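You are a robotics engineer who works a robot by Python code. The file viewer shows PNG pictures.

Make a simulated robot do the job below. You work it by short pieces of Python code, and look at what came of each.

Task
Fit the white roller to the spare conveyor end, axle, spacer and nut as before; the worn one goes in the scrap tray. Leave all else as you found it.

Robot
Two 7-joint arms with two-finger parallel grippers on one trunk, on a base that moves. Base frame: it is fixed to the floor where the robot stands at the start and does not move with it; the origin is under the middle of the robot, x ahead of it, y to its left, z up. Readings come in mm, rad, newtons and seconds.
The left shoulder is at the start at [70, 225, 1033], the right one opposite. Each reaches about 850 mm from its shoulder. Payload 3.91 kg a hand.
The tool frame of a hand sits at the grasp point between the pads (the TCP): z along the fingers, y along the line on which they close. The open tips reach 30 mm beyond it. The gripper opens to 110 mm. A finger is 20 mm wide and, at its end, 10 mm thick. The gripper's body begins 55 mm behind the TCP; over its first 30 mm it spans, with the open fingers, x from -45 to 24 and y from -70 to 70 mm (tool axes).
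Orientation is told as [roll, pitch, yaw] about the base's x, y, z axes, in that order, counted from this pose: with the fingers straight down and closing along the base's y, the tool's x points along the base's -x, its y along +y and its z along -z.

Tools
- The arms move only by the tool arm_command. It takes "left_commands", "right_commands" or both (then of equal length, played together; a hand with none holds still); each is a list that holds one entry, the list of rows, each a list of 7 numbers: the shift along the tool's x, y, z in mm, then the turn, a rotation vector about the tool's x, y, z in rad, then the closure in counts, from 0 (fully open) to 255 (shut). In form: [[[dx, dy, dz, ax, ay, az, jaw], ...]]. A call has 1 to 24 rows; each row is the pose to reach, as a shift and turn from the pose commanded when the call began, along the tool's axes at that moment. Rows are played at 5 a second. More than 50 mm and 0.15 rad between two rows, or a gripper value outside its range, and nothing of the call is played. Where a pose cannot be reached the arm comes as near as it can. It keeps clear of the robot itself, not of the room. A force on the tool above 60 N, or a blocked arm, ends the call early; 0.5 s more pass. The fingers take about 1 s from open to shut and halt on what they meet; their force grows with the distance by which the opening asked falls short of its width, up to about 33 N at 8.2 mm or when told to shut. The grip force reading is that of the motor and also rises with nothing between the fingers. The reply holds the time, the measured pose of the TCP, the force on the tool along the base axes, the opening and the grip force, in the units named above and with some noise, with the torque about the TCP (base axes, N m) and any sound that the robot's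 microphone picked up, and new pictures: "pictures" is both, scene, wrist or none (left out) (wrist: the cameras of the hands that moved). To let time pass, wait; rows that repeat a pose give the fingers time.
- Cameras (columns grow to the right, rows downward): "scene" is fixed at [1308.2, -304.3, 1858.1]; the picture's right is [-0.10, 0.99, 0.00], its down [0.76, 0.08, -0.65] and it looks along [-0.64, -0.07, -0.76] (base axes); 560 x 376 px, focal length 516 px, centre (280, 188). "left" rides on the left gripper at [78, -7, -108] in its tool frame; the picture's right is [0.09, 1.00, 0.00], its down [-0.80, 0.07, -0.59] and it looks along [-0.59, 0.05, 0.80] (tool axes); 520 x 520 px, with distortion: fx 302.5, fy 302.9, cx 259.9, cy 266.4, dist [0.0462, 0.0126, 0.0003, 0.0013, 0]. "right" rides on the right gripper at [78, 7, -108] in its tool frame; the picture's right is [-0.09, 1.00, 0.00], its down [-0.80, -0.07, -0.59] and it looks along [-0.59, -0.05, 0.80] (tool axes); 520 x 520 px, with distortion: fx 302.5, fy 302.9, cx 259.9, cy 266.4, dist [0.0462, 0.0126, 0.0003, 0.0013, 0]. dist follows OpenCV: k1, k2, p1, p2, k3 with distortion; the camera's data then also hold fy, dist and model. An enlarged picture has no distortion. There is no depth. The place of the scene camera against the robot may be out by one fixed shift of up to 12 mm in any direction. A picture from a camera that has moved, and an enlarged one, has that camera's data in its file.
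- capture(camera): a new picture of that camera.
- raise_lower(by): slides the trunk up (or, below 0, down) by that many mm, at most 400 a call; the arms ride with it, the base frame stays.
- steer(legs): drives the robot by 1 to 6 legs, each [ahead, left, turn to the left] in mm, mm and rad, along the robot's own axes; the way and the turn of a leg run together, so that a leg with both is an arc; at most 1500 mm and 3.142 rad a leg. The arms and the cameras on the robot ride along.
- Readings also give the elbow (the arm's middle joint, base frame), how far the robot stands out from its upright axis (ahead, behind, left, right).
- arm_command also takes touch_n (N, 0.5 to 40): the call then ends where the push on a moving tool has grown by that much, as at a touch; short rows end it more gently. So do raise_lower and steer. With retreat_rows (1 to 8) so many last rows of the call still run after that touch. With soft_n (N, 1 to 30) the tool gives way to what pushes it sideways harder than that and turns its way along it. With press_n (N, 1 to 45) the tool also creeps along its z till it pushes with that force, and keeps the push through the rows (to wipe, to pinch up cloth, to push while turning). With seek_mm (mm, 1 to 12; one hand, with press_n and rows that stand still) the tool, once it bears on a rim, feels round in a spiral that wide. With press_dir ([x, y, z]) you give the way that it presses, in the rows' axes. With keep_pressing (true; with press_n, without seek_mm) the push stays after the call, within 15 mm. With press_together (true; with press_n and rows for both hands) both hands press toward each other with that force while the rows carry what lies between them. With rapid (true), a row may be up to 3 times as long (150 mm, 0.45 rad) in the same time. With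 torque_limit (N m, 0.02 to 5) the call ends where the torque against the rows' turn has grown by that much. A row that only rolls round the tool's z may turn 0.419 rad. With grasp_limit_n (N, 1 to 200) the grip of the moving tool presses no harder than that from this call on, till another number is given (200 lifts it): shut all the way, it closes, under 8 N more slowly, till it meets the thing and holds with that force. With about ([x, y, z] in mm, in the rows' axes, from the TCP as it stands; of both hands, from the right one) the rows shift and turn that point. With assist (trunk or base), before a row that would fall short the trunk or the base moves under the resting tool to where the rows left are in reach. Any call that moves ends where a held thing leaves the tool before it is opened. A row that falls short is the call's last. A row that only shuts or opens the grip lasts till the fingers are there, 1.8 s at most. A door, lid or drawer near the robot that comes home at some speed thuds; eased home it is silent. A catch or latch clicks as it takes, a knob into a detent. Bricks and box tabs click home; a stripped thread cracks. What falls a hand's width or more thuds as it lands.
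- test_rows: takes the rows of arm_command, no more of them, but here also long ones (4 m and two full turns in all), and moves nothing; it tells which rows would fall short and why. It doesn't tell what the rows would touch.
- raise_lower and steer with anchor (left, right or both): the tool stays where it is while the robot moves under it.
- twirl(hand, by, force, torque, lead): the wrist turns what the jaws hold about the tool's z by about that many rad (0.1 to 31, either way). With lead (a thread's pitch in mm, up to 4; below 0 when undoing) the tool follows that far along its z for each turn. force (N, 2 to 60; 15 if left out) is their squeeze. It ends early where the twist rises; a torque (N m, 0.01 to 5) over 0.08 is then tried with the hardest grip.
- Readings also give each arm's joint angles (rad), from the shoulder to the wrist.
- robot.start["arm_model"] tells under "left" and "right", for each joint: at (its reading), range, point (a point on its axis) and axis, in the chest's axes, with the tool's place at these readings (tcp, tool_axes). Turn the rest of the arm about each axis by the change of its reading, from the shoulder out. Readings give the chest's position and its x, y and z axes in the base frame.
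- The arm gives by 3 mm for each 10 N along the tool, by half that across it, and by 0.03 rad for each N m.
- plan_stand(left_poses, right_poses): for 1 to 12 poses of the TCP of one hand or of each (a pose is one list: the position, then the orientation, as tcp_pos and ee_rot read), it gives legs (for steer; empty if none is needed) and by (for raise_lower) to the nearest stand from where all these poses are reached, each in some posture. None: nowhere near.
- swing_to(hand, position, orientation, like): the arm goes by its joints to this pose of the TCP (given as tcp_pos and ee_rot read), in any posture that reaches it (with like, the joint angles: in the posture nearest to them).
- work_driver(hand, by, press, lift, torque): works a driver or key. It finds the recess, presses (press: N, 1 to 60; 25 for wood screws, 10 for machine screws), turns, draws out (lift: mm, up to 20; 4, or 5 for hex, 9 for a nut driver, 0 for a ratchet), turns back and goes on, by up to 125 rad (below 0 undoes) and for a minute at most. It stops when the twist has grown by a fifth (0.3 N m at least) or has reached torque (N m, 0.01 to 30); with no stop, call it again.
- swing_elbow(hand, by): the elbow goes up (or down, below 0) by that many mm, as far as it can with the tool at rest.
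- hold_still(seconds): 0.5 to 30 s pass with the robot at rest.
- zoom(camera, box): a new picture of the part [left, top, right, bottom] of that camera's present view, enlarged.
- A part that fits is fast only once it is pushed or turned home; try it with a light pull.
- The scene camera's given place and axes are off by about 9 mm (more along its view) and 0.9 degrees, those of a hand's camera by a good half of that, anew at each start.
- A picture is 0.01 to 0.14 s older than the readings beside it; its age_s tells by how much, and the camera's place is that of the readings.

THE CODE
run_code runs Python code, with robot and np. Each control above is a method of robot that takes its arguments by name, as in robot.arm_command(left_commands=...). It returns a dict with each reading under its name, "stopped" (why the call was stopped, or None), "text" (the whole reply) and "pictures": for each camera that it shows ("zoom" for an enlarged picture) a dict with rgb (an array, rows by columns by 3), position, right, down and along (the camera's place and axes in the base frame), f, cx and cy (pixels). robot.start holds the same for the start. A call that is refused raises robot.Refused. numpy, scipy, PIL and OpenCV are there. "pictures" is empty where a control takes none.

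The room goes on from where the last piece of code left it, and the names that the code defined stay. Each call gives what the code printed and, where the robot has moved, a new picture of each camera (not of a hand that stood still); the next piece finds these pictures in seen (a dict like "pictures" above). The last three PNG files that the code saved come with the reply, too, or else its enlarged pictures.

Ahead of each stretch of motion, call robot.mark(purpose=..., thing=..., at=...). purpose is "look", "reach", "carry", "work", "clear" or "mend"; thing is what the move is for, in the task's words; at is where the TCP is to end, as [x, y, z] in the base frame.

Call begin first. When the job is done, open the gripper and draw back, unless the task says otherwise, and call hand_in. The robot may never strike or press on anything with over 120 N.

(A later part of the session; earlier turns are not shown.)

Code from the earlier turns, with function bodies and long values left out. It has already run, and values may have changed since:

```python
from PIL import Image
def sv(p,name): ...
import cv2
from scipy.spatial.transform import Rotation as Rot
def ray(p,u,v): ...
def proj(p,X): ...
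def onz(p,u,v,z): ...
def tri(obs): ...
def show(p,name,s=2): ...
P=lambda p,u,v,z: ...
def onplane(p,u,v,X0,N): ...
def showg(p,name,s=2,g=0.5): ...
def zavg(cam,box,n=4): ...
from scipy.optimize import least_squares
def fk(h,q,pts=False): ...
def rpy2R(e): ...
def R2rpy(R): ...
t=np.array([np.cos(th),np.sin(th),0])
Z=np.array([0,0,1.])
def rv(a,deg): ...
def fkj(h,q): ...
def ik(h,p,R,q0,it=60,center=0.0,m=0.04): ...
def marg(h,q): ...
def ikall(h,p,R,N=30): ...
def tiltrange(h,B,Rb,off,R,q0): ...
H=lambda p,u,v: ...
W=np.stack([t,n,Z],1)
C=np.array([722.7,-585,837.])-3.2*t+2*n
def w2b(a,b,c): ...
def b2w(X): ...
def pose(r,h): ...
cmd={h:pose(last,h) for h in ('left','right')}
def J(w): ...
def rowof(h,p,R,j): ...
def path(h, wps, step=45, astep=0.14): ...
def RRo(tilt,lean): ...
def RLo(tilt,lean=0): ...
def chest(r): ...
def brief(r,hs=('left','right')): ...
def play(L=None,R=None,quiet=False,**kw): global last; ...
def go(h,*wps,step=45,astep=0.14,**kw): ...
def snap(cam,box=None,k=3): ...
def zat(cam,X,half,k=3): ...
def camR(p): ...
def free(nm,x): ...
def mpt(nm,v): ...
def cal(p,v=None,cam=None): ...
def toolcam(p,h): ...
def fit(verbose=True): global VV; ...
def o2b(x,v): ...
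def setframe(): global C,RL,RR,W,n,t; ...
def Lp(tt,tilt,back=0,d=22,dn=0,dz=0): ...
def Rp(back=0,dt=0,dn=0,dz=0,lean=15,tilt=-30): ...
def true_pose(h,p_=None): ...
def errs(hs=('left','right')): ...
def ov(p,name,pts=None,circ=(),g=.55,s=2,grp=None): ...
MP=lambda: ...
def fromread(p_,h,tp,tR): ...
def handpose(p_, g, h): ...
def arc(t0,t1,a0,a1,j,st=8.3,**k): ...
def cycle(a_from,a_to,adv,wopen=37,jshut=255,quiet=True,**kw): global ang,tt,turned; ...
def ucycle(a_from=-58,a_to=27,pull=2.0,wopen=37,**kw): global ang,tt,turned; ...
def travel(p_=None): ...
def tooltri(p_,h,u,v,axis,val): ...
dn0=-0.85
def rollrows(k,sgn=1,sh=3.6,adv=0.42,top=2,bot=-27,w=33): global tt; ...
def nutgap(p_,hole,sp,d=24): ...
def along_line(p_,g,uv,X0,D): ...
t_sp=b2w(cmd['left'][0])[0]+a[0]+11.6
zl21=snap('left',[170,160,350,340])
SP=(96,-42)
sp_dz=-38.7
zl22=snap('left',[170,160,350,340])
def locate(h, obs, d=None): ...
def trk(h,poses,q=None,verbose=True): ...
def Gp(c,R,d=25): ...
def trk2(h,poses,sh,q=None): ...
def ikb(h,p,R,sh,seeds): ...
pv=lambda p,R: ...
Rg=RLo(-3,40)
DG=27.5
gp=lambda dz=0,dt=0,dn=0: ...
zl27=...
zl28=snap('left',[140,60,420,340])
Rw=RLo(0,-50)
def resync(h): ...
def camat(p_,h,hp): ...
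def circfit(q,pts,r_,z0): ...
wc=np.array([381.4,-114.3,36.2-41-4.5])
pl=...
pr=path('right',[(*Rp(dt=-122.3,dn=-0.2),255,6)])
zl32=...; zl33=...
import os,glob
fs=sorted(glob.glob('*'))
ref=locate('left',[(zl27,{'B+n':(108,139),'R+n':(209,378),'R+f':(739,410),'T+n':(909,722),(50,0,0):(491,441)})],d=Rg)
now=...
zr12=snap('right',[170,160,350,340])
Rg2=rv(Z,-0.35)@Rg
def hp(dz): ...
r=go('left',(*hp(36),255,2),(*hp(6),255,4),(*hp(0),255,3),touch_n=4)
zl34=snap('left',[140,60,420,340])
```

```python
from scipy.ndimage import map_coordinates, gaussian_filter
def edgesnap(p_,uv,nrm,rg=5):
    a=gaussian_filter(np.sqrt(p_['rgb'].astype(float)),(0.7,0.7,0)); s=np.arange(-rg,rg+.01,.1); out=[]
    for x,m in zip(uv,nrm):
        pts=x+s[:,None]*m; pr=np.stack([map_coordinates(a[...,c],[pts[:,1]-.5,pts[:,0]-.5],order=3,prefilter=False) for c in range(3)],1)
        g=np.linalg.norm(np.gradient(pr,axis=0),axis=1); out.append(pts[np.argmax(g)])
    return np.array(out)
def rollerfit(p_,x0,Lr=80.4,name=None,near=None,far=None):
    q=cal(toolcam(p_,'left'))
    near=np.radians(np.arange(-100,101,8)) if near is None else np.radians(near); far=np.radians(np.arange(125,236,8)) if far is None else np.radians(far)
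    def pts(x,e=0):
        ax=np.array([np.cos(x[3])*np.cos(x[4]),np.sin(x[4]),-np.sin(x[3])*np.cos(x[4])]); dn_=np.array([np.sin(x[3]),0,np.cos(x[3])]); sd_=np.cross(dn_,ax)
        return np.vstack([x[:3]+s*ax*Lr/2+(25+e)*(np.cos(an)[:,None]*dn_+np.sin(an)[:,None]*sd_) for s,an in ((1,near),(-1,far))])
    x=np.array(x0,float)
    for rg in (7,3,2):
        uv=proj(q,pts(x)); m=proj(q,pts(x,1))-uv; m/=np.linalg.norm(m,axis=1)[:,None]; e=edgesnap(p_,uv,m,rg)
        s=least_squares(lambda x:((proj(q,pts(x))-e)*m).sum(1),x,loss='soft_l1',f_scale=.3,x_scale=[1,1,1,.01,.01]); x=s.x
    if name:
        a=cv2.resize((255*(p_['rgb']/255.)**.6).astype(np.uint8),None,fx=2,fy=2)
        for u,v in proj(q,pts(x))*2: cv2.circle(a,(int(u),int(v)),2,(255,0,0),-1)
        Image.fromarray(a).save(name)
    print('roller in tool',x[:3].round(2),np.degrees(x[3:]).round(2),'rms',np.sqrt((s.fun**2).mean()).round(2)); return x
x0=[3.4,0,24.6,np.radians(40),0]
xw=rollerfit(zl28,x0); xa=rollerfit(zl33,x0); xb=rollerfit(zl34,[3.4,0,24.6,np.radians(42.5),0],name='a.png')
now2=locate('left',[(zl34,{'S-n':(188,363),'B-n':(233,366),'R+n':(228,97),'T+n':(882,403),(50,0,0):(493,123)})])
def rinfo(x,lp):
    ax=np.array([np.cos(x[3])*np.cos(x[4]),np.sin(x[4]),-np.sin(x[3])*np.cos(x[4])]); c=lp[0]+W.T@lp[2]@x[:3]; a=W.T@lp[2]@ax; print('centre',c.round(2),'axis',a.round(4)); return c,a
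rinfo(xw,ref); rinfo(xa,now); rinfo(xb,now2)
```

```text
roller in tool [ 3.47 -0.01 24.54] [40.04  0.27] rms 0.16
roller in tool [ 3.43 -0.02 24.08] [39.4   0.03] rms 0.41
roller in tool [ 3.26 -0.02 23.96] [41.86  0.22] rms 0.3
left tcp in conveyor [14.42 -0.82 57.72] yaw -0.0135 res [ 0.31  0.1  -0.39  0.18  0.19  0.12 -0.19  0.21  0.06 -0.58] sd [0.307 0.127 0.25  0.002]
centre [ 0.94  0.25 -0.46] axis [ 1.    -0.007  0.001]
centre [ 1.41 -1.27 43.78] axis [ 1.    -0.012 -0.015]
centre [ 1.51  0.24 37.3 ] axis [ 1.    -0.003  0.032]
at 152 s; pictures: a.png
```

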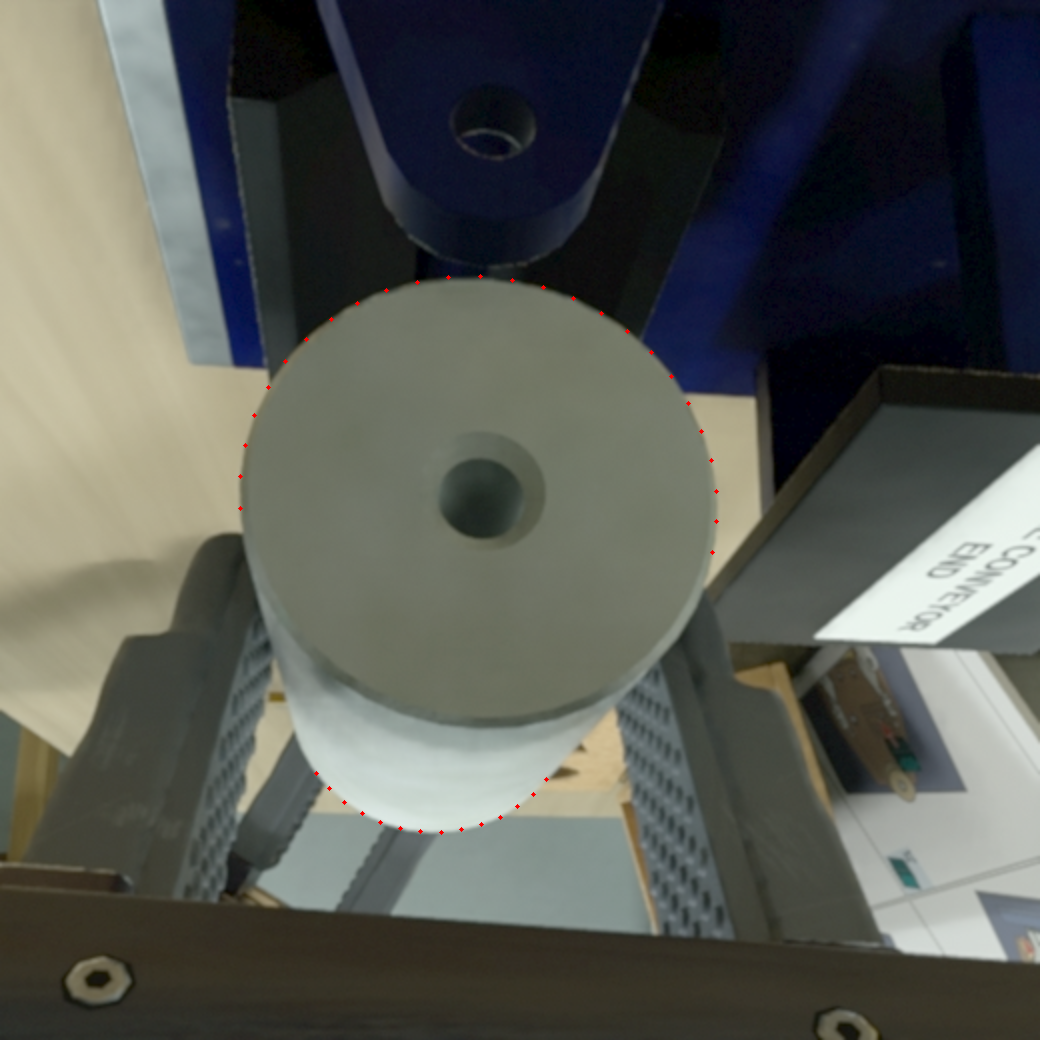

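```python
c_,a_=rinfo(xb,now2)
cmd['left']=(C+W@now2[0],cmd['left'][1])
corr=Rot.from_rotvec(np.cross(W@a_,t)).as_matrix()
Rg3=corr@cmd['left'][1]; tcp_rel=corr@W@(now2[0]-c_)
def hp(dz,dt=0.1): return w2b(dt,0,dz)+tcp_rel,Rg3
robot.mark(purpose='carry',thing='white roller',at=hp(0)[0].tolist())
r=go('left',(*hp(38.3),255,2),(*hp(33),255,2),(*hp(5),255,4),(*hp(-0.3),255,3),touch_n=4); brief(r,('right',))
zl35=snap('left',[140,60,420,340]); showg(zl35,'a.png',g=.55)
```

```text
centre [ 1.51  0.24 37.3 ] axis [ 1.    -0.003  0.032]
t=155.0 stopped=None
 left w=[15.4 -1.6 21.2] F=[-0.3  0.2 -0.2] M=[-0.01 -0.1  -0.05] grip 49.4/32.6 q=[ 2.01  0.44 -2.01  1.84 -0.46  0.34  1.59]
  | left joints allow a turn about the tool's z of: [4.887, -1.571]
t=155.0 stopped=None
 right w=[-188.6  -11.7   17.7] F=[-0.5  0.2 -0.2] M=[-0.03 -0.03  0.  ] grip 23.1/33.2 q=[-0.46  1.59  0.66  2.23 -1.15  0.01  0.64]
  | left joints allow a turn about the tool's z of: [4.887, -1.571]
at 155 s; pictures: scene, left, a.png
```

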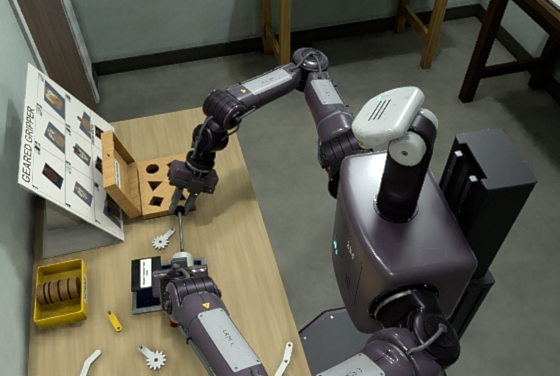

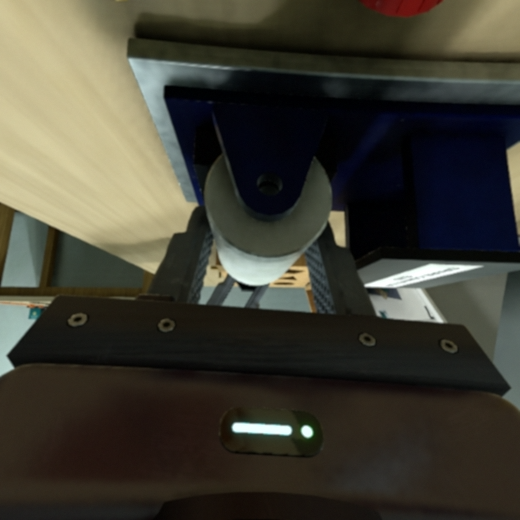

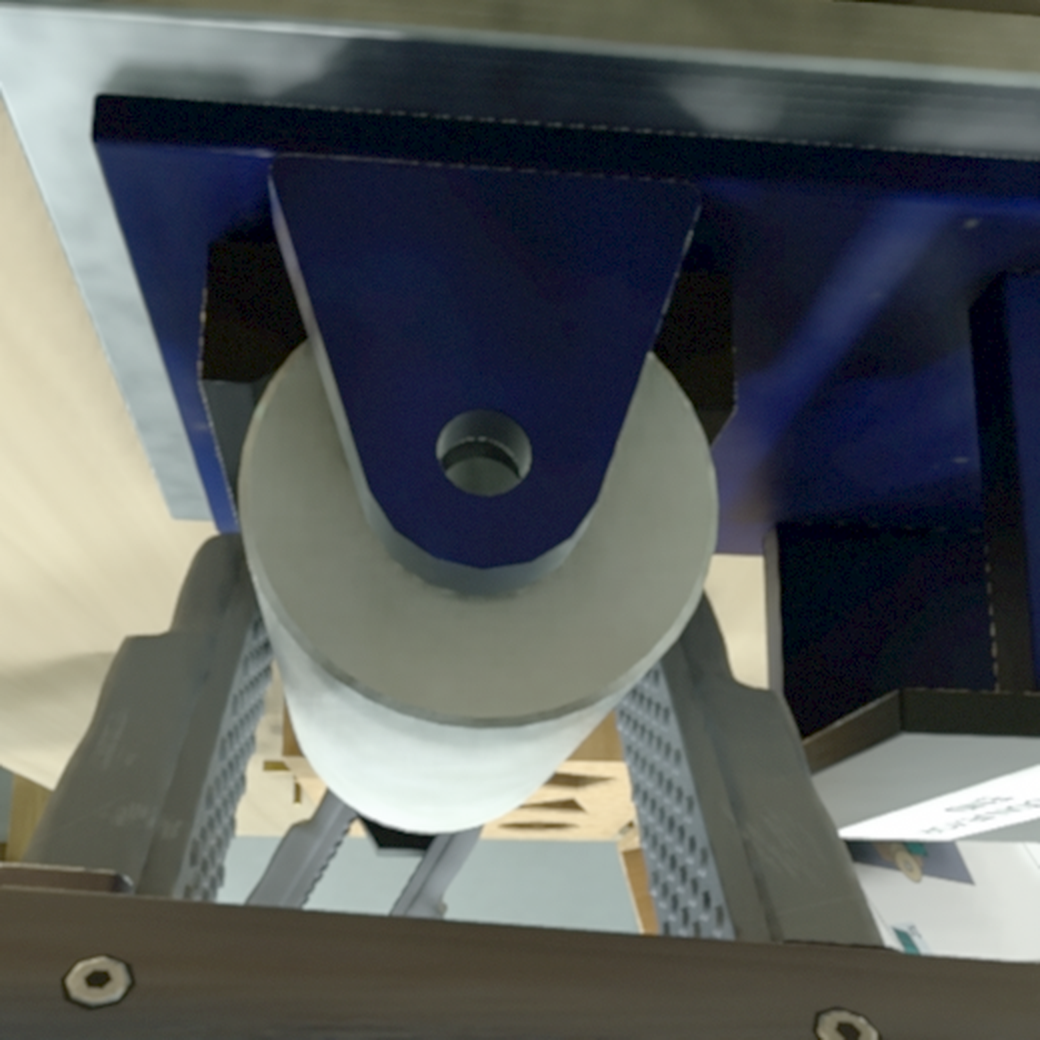

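```python
robot.mark(purpose='clear',thing='white roller',at=hp(0)[0].tolist())
r=go('left',(*hp(-0.6),J(56)))
robot.mark(purpose='work',thing='axle',at=Rp(dt=-2)[0].tolist())
r=go('right',(*Rp(dt=-114,dn=0.1,dz=-0.5),255,3),(*Rp(dt=-42,dn=0.5,dz=-0.8),255,6),(*Rp(dt=-32,dn=0.5,dz=-0.8),255,3),(*Rp(dt=-8,dn=0.6,dz=-0.8),255,3),touch_n=7); errs()
zl36=snap('left',[140,60,420,340]); showg(zl36,'a.png',g=.55); zr13=snap('right',[170,160,350,340]); showg(zr13,'b.png')
```

```text
t=155.8 stopped=None
 left w=[14.2 -1.7 19.5] F=[0.4 0.3 0.9] M=[-0.    0.01  0.  ] grip 55.9/0.0 q=[ 2.    0.44 -2.01  1.84 -0.46  0.34  1.59]
  | left joints allow a turn about the tool's z of: [4.887, -1.571]
t=161.2 stopped=None
 right w=[-76.1  -9.1  16.4] F=[-0.   0.5  2.6] M=[-0.01  0.06 -0.05] grip 23.1/32.5 q=[-0.62  2.06  0.72  2.34 -0.85 -0.06  1.11]
  | right joints allow a turn about the tool's z of: [1.92, -4.189]
left read-cmd [ 0.67 -0.72  0.1 ] [-0.002 -0.003  0.003] cam-cmd [1.45 0.58 0.29] [-0.001 -0.001  0.002]
right read-cmd [ 1.29 -0.47  1.27] [-0.004  0.001 -0.004] cam-cmd [ 2.66 -2.34  0.69] [-0.002 -0.003 -0.003]
at 161 s; pictures: scene, right, left, a.png, b.png
```

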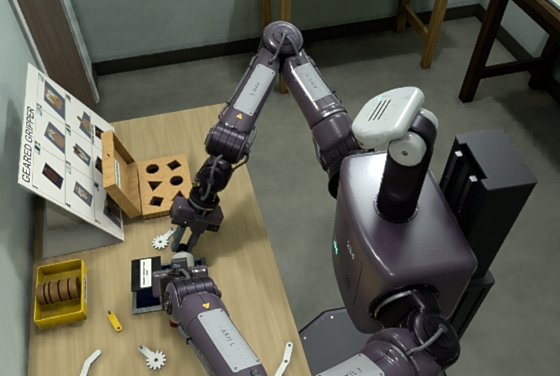

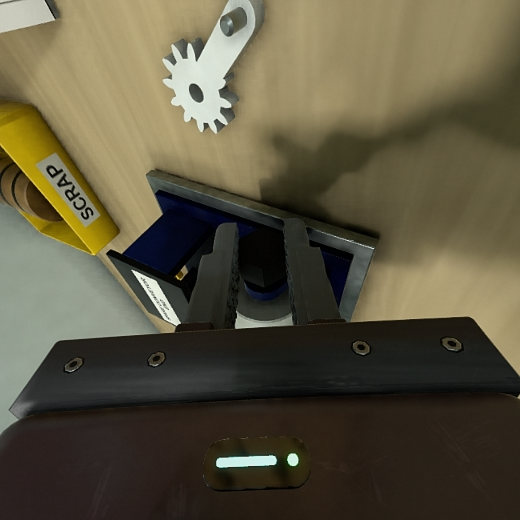

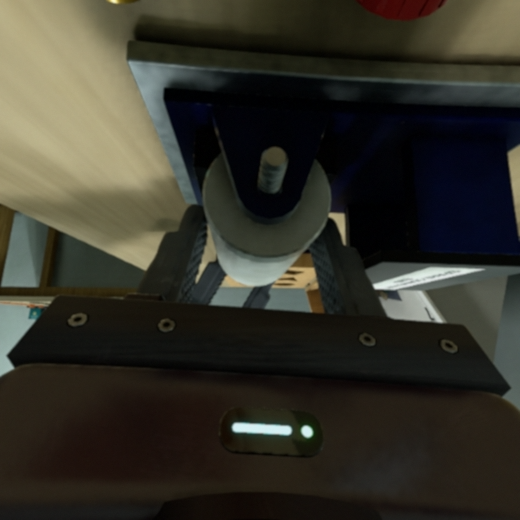

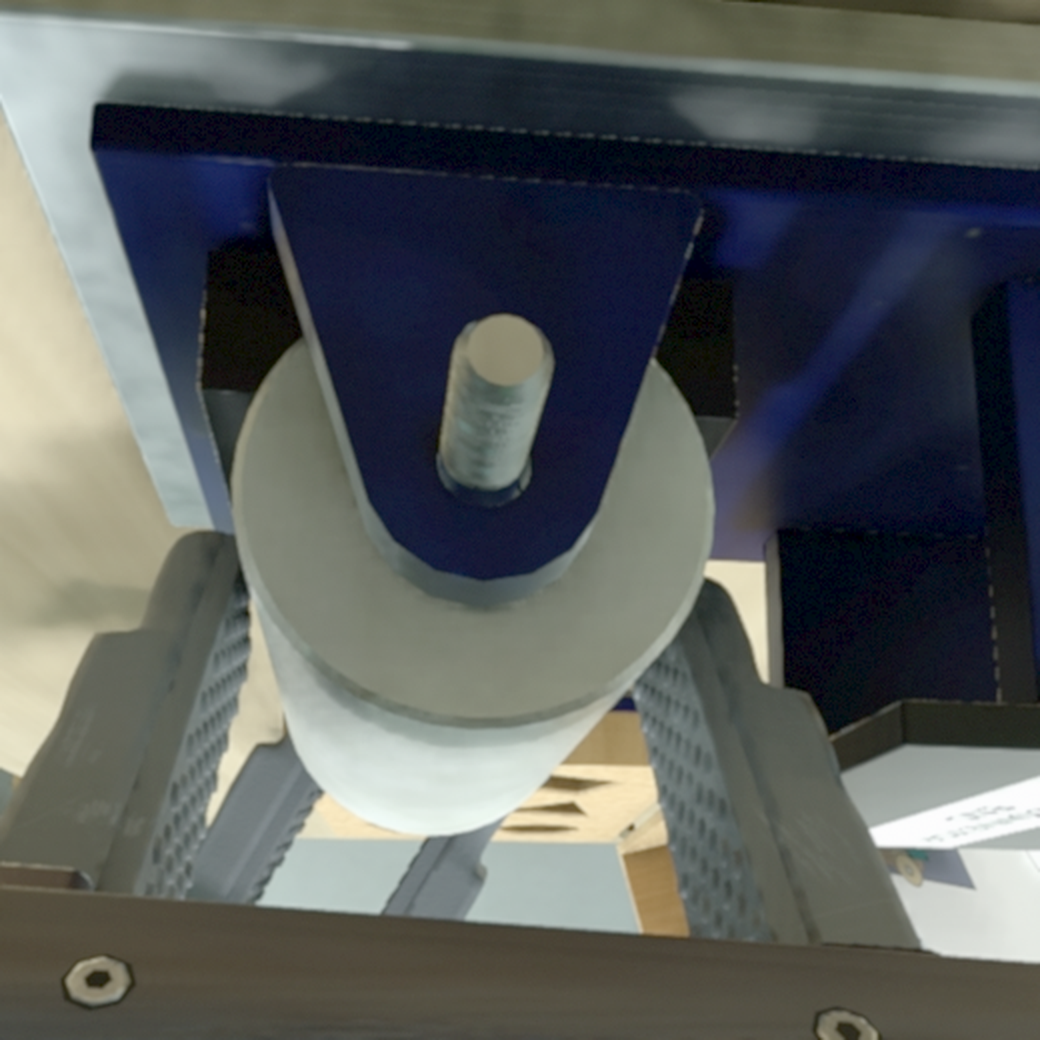

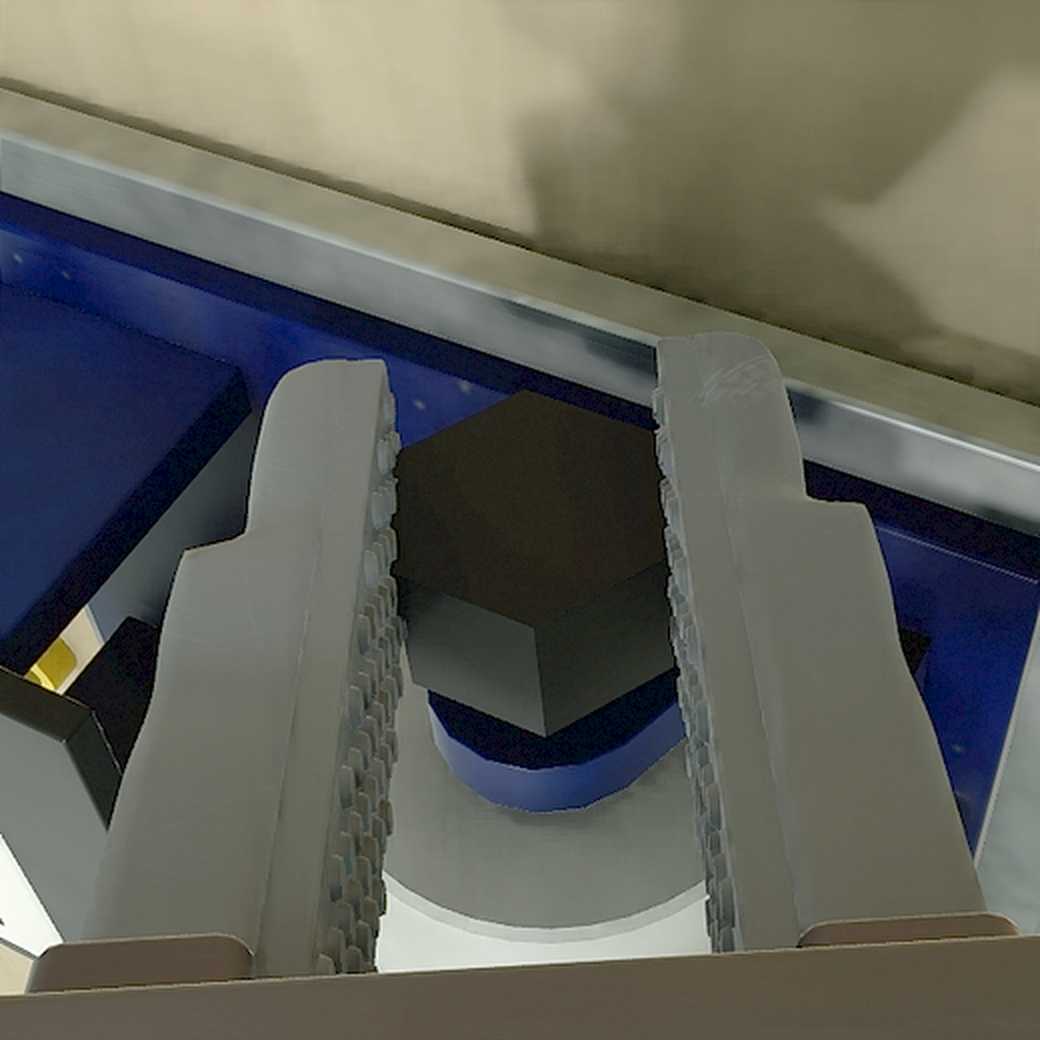

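```python
cmd['left']=(cmd['left'][0]+W@np.array([1.1,0,0.2]),cmd['left'][1])
p0_=cmd['left'][0]
robot.mark(purpose='reach',thing='spacer',at=Lp(SP[0],0,d=24,dn=SP[1],dz=sp_dz)[0].tolist())
pl=path('left',[(p0_+W@np.array([8,-1.5,28]),Rg3,J(56),2),(*Gp((30,-12,48),RLo(-2,32)),J(56)),(*Lp(92,0,d=24,dn=-40,dz=15),J(26)),(*Lp(SP[0],0,d=24,dn=SP[1],dz=-20),J(26),3)])
pr=path('right',[(*Rp(dt=-0.4,dn=0.6,dz=-0.3),255,6)])
r=play(L=pl,R=pr); errs()
zl37=snap('left',[170,160,350,340]); showg(zl37,'a.png',g=.55); zr13=snap('right',[170,160,350,340]); showg(zr13,'b.png')
```

```text
t=163.8 stopped=None
 left w=[ 97.  -42.4   3.7] F=[ 0.   0.  -0.9] M=[-0.03 -0.01  0.04] grip 26.0/0.2 q=[ 2.32  0.11 -2.13  1.83 -0.94  0.6   1.71]
 right w=[-69.4 -10.1  16.5] F=[ 0.3 -0.  -0.4] M=[-0.02 -0.01 -0.07] grip 23.1/33.2 q=[-0.63  2.1   0.73  2.34 -0.84 -0.07  1.14]
  | left joints allow a turn about the tool's z of: [5.061, -1.396]
  | right joints allow a turn about the tool's z of: [1.92, -4.189]
left read-cmd [ 1.03 -0.36 -0.3 ] [-0.005 -0.002 -0.002] cam-cmd [ 1.53  1.92 -0.5 ] [-0.008 -0.001 -0.002]
right read-cmd [ 0.42 -1.5   0.87] [-0.001 -0.001 -0.002] cam-cmd [ 0.1  -1.64  1.81] [-0.003 -0.003 -0.001]
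at 164 s; pictures: scene, right, left, a.png, b.png
```

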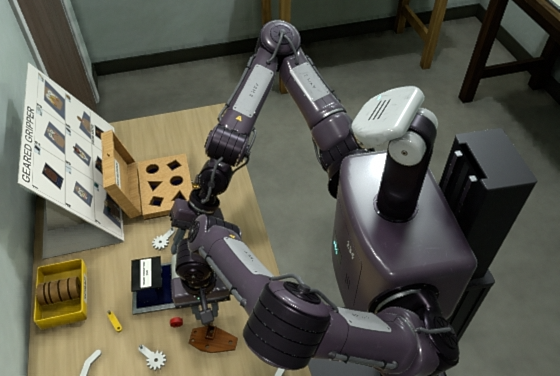

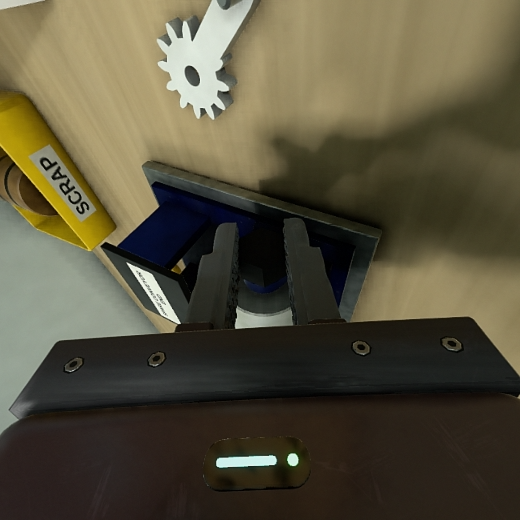

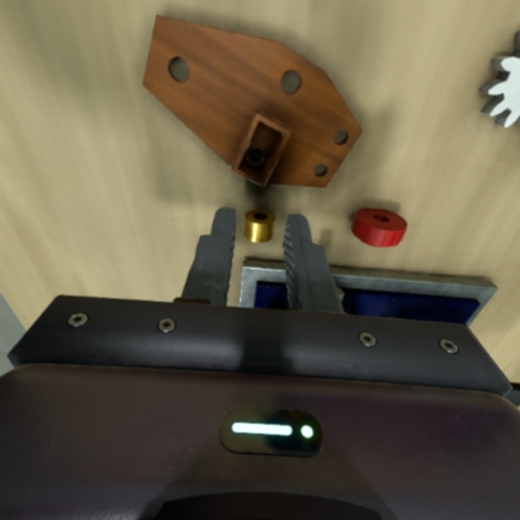

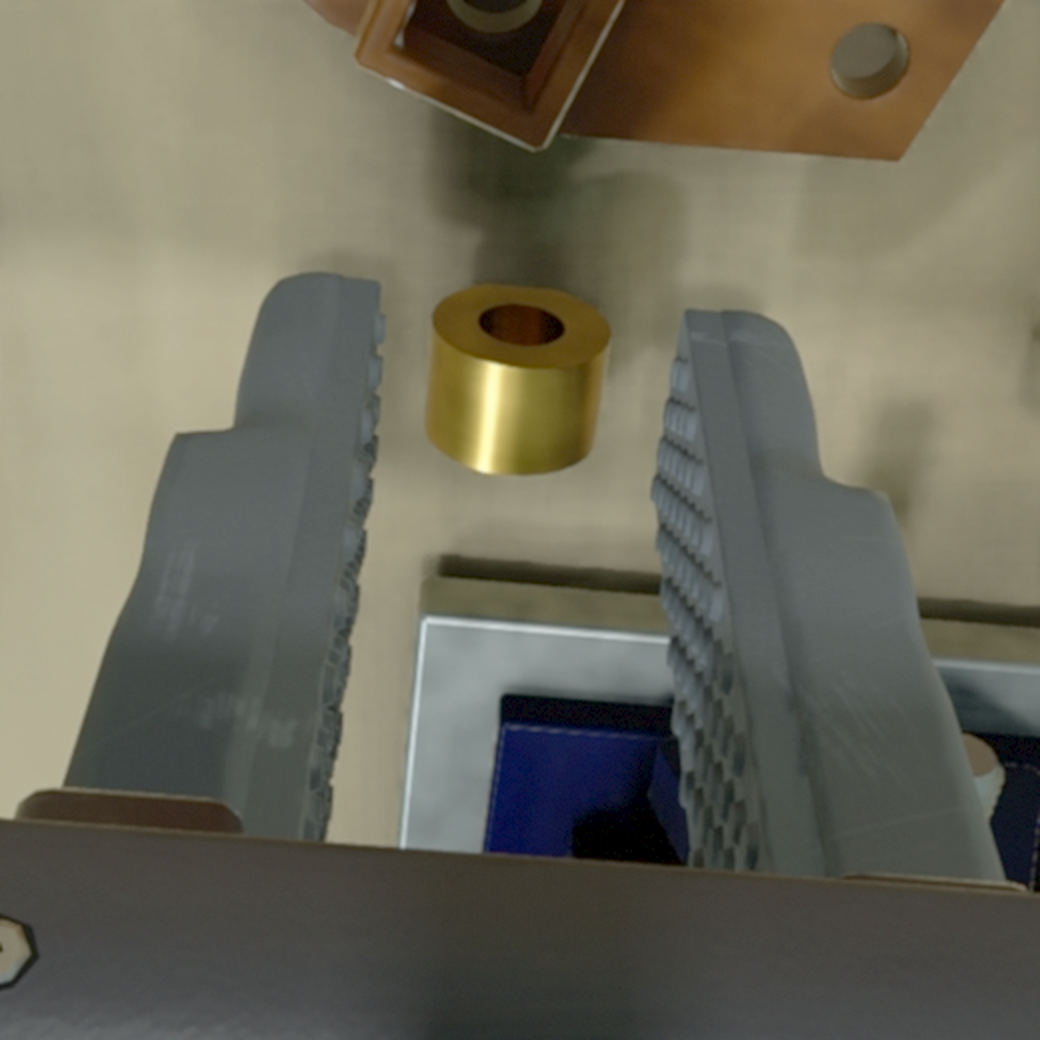

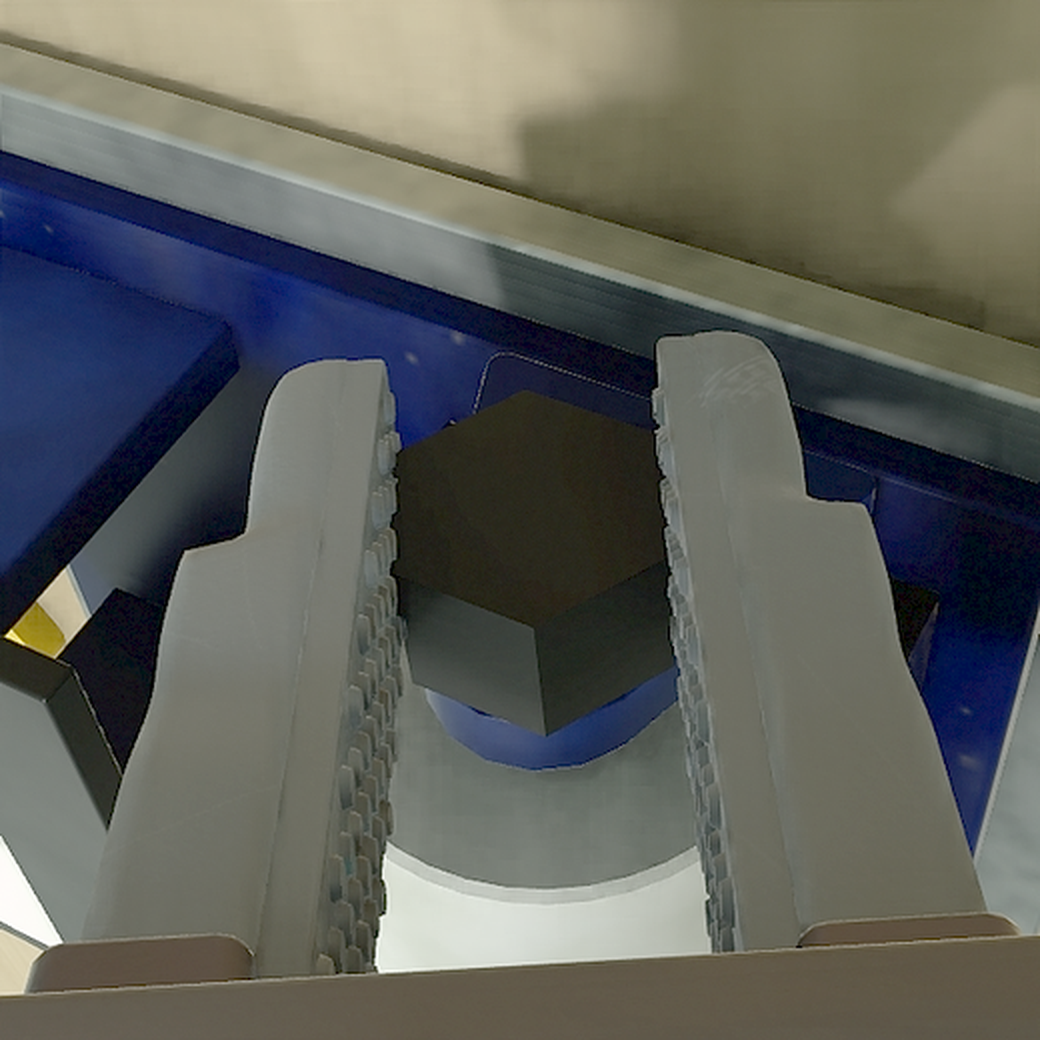

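```python
a=tooltri(zl37,'left',522/2,325/2,2,42.7); print(a,tooltri(zl22,'left',524/2,424/2,2,24))
r=go('left',(*Lp(SP[0]+a[0],0,d=24,dn=SP[1]+a[1],dz=-38.2),J(24),3),(None,None,255),quiet=True); brief(r,('left',))
robot.mark(purpose='carry',thing='spacer',at=Lp(t_sp,0,d=24,dn=dn0)[0].tolist())
r=go('left',(*Lp(98,0,d=24,dn=-38,dz=-22),255,2),(*Lp(98,0,d=24,dn=-12,dz=-3),255),(*Lp(96,0,d=24,dn=dn0),255,2),(None,None,None,1)); errs()
zl38=snap('left',[170,160,350,340]); ov(zl38,'a.png',MP()); zl39=snap('left',[215,210,305,300]); showg(zl39,'b.png',g=.55)
zl40=snap('left',[170,140,450,420]); ov(zl40,'c.png',MP())
```

```text
[-0.127 -0.118 42.7  ] [-0.495  0.148 24.   ]
t=165.2 stopped=None
 left w=[ 96.  -41.3 -14.5] F=[0.9 0.1 1.3] M=[0.02 0.03 0.  ] grip 15.8/32.7 q=[ 2.28  0.09 -2.14  1.82 -0.92  0.56  1.71]
  | left joints allow a turn about the tool's z of: [5.061, -1.396]
t=166.7 stopped=None
 left w=[95.6  0.2 23.4] F=[-0.4 -1.4  0.4] M=[-0.02 -0.01 -0.02] grip 16.0/33.1 q=[ 2.33  0.05 -2.18  1.66 -0.95  0.7   1.59]
  | left joints allow a turn about the tool's z of: [4.887, -1.571]
left read-cmd [-0.39  1.08 -0.6 ] [-0.004  0.001 -0.001] cam-cmd [ 0.1   1.8  -0.99] [-0.005  0.003 -0.002]
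right read-cmd [ 0.42 -1.5   0.97] [-0.002 -0.002 -0.   ] cam-cmd [ 0.02 -1.5   1.93] [-0.003 -0.004 -0.   ]
at 167 s; pictures: scene, left, a.png, b.png, c.png
```

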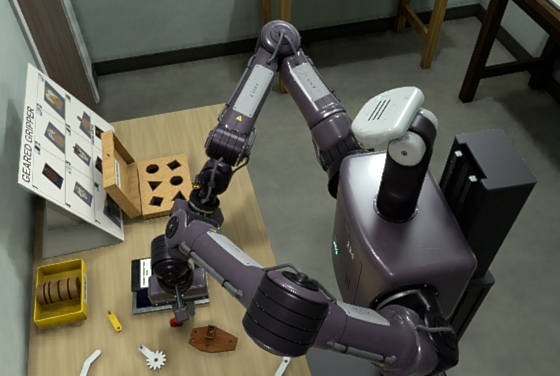

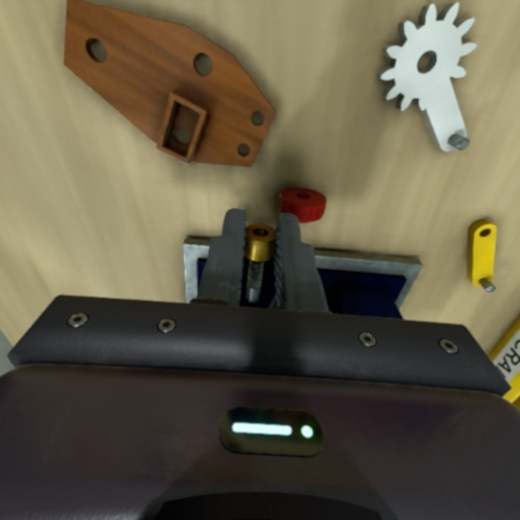

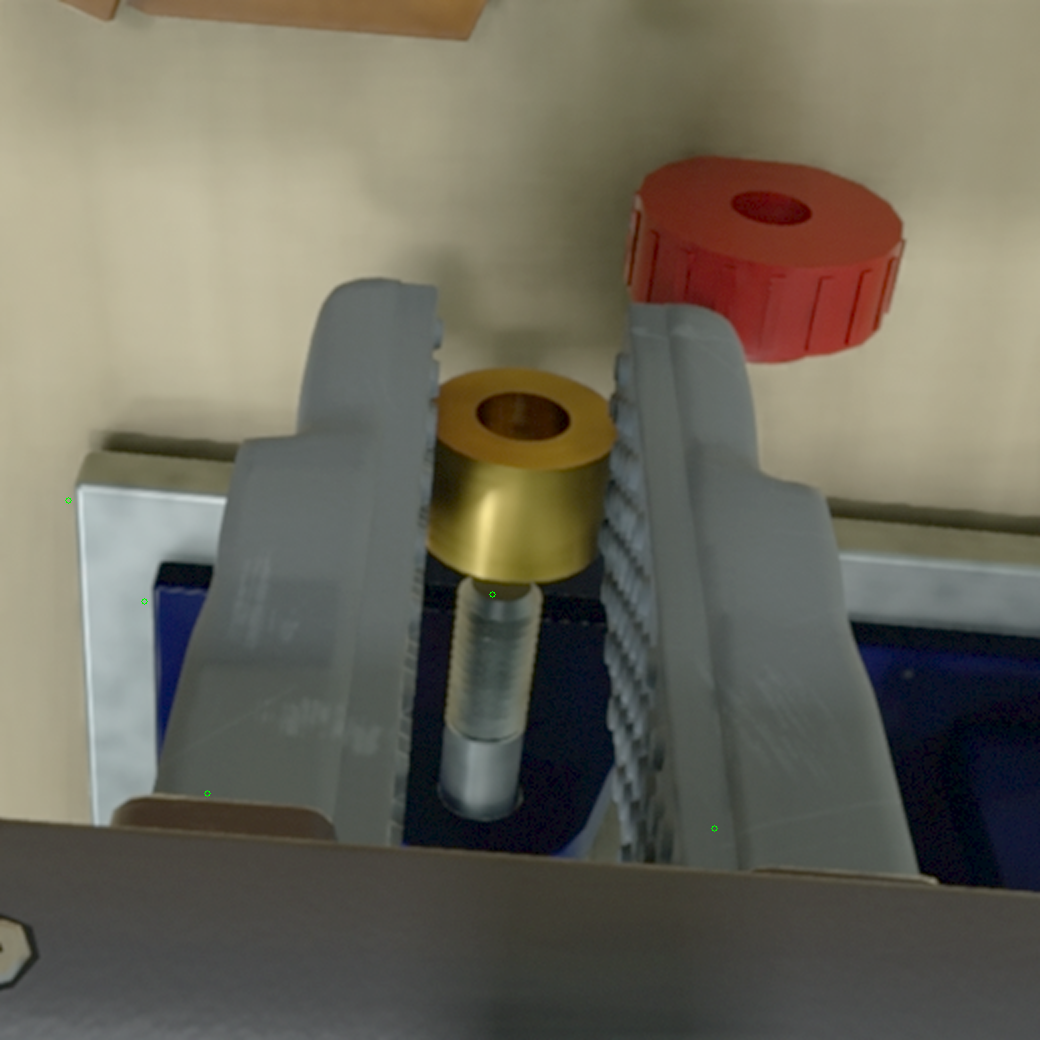

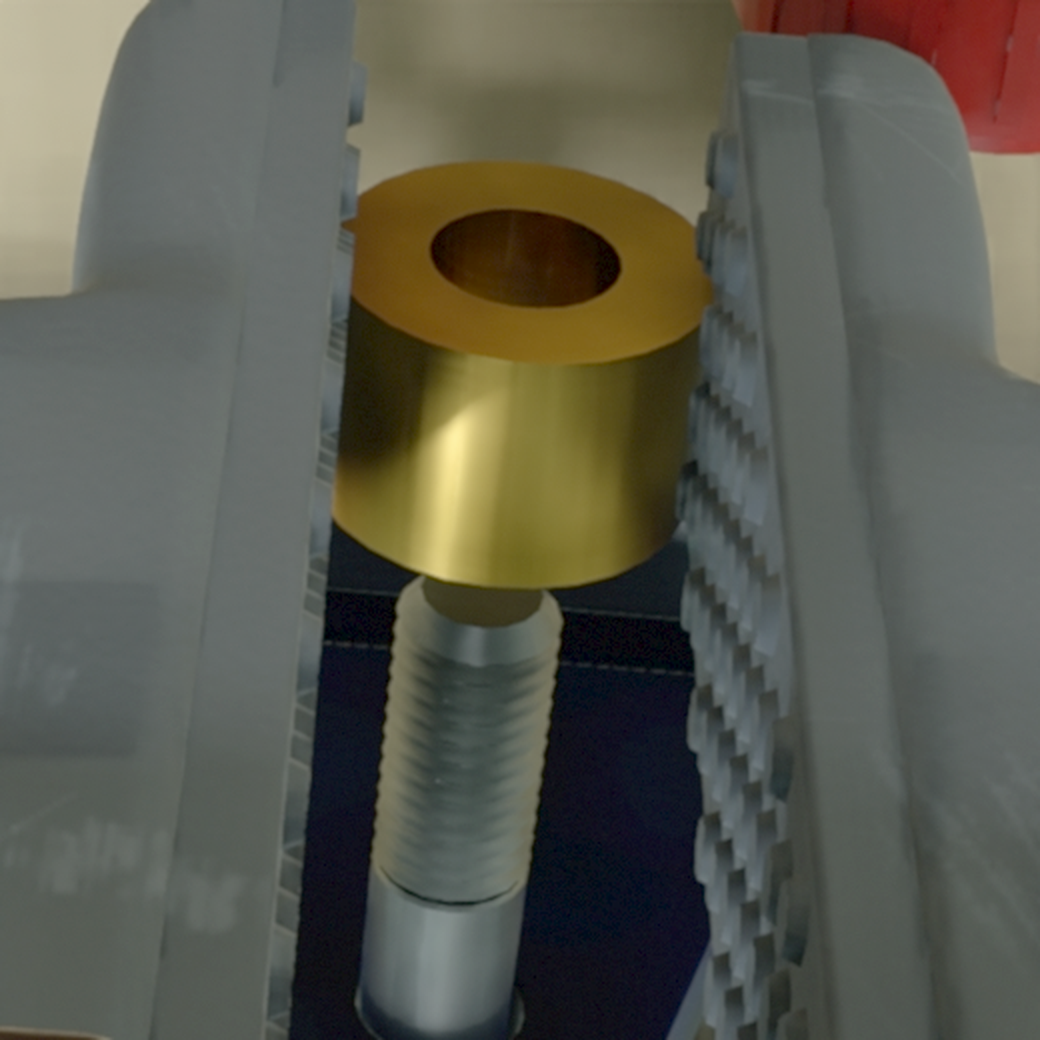

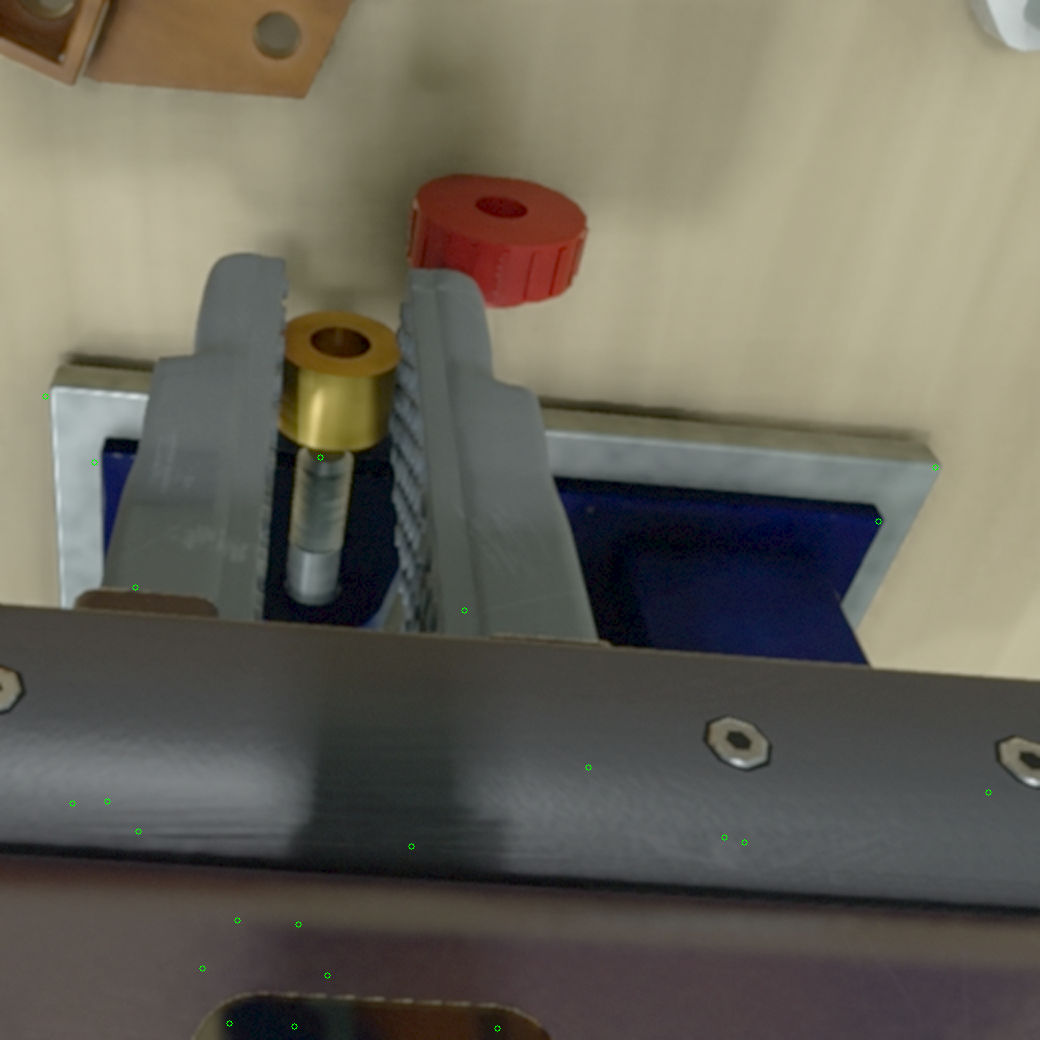

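```python
l1=locate('left',[(zl38,{'S+n':(80,487),'B+n':(155,587),(50,0,0):(480,794)}),(zl40,{'S+n':(53,389),'S+f':(941,465),'B+f':(883,516)})])
l0=locate('left',[(zl21,{'S+n':(81,394),'B+n':(158,499),(50,0,0):(495,704)})],d=RLo(0))
print(tooltri(zl39,'left',483/2,594/2,2,24),tooltri(zl39,'left',526/2,258/2,2,24),tooltri(zl38,'left',480/2,794/2,2,24),tooltri(zl21,'left',495/2,704/2,2,24),tooltri(zl21,'left',523/2,419/2,2,24))
zs7=zat('scene',w2b(80,0,0),16); showg(zs7,'a.png')
```

```text
left tcp in conveyor [95.16 -0.37 23.69] yaw -0.0049 res [-0.1   0.12  0.01  0.32  0.2  -0.7  -0.13 -0.   -0.13 -0.24  0.16  0.48] sd [0.192 0.174 0.224 0.002]
left tcp in conveyor [83.65 -1.4  23.89] yaw -0.0267 res [ 0.03 -0.11 -0.05  0.18  0.02 -0.07] sd [0.675 0.258 0.823 0.007]
[-18.774  -0.198  24.   ] [ 0.295  0.015 24.   ] [-46.467   0.017  24.   ] [-33.857   0.492  24.   ] [ 0.021  0.004 24.   ]
at 167 s; pictures: a.png
```

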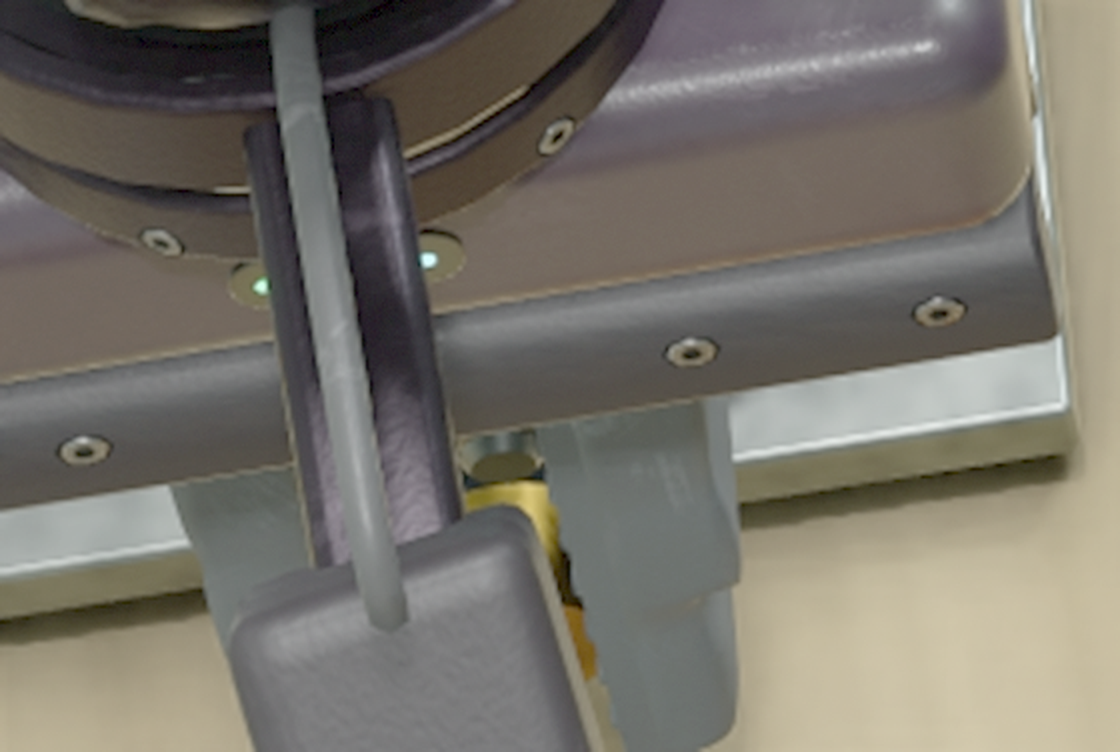

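```python
dn1=dn0-0.2
r=go('left',(*Lp(86,0,d=24,dn=dn1,dz=0.1),255,4),(*Lp(62.3,0,d=24,dn=dn1,dz=0.1),255,5),touch_n=5); brief(r,('right',))
zl41=snap('left',[170,160,350,340]); ov(zl41,'a.png',MP())
```

```text
t=168.8 stopped=None
 left w=[63.6 -1.  25.3] F=[ 1.7 -0.9 -0.3] M=[ 0.01 -0.01  0.01] grip 16.0/32.9 q=[ 2.31 -0.03 -2.15  1.57 -0.96  0.73  1.62]
  | left joints allow a turn about the tool's z of: [2.443, -1.571]
t=168.8 stopped=None
 right w=[-69.6 -10.1  16.6] F=[ 0.2 -0.4  0.4] M=[-0.03 -0.02 -0.05] grip 23.1/32.5 q=[-0.63  2.1   0.73  2.34 -0.84 -0.07  1.14]
  | left joints allow a turn about the tool's z of: [2.443, -1.571]
at 169 s; pictures: scene, left, a.png
```

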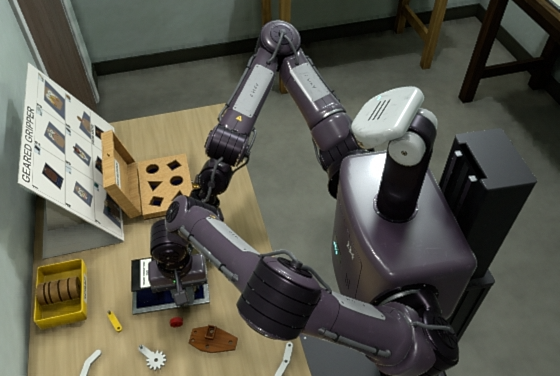

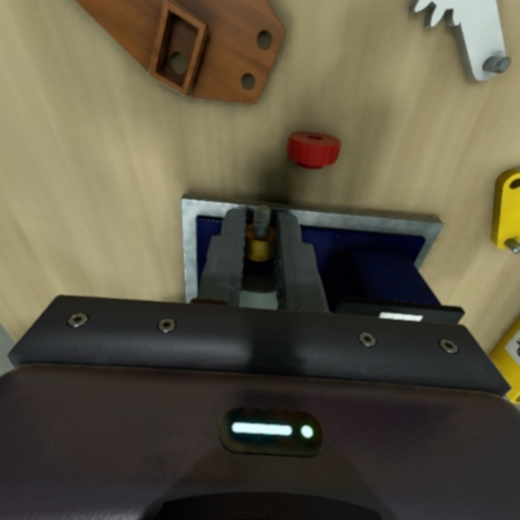

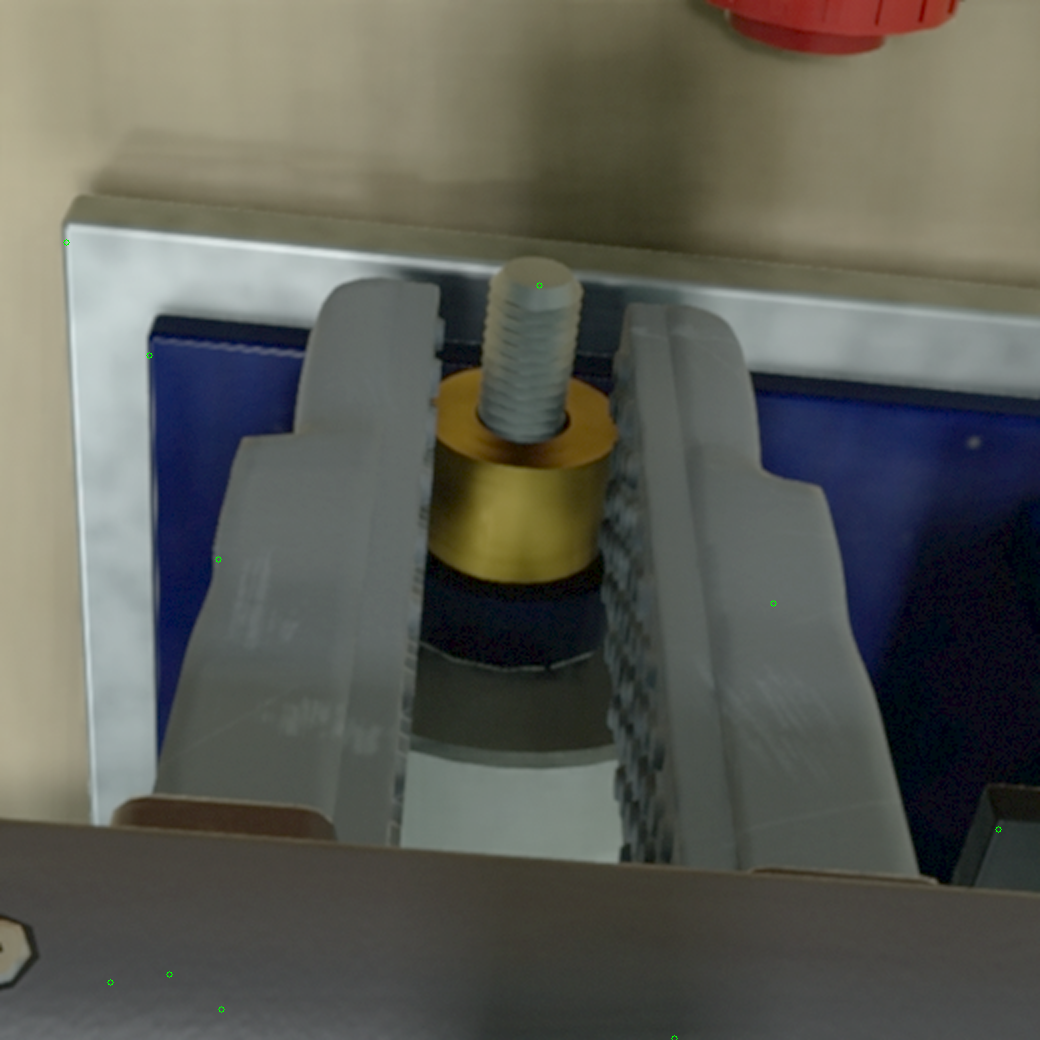

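```python
a=tooltri(zl38,'left',771/2,208/2,2,24+33.2); nt=96+a[0]-3.5; nn=dn0+a[1]; print(a,nt,nn)
robot.mark(purpose='reach',thing='nut',at=Lp(nt,0,dn=nn,dz=-33.2)[0].tolist())
r=go('left',(None,None,J(38)),(*Lp(92,0,dn=2,dz=3),J(38),2),(*Lp(nt,0,dn=nn,dz=-4),J(38),2),(*Lp(nt,0,dn=nn,dz=-33.2),J(38),3),(None,None,None,1))
zl42=snap('left',[170,160,350,340]); ov(zl42,'a.png',MP())
```

```text
[ 8.512 25.116 57.2  ] 101.01190872406605 24.265720770374898
t=171.3 stopped=None
 left w=[101.   24.5 -11.3] F=[ 0.1 -1.3 -0.1] M=[ 0.   -0.01 -0.02] grip 37.8/0.0 q=[ 2.24  0.02 -2.24  1.58 -0.92  0.66  1.55]
  | left joints allow a turn about the tool's z of: [4.712, -1.571]
at 171 s; pictures: scene, left, a.png
```

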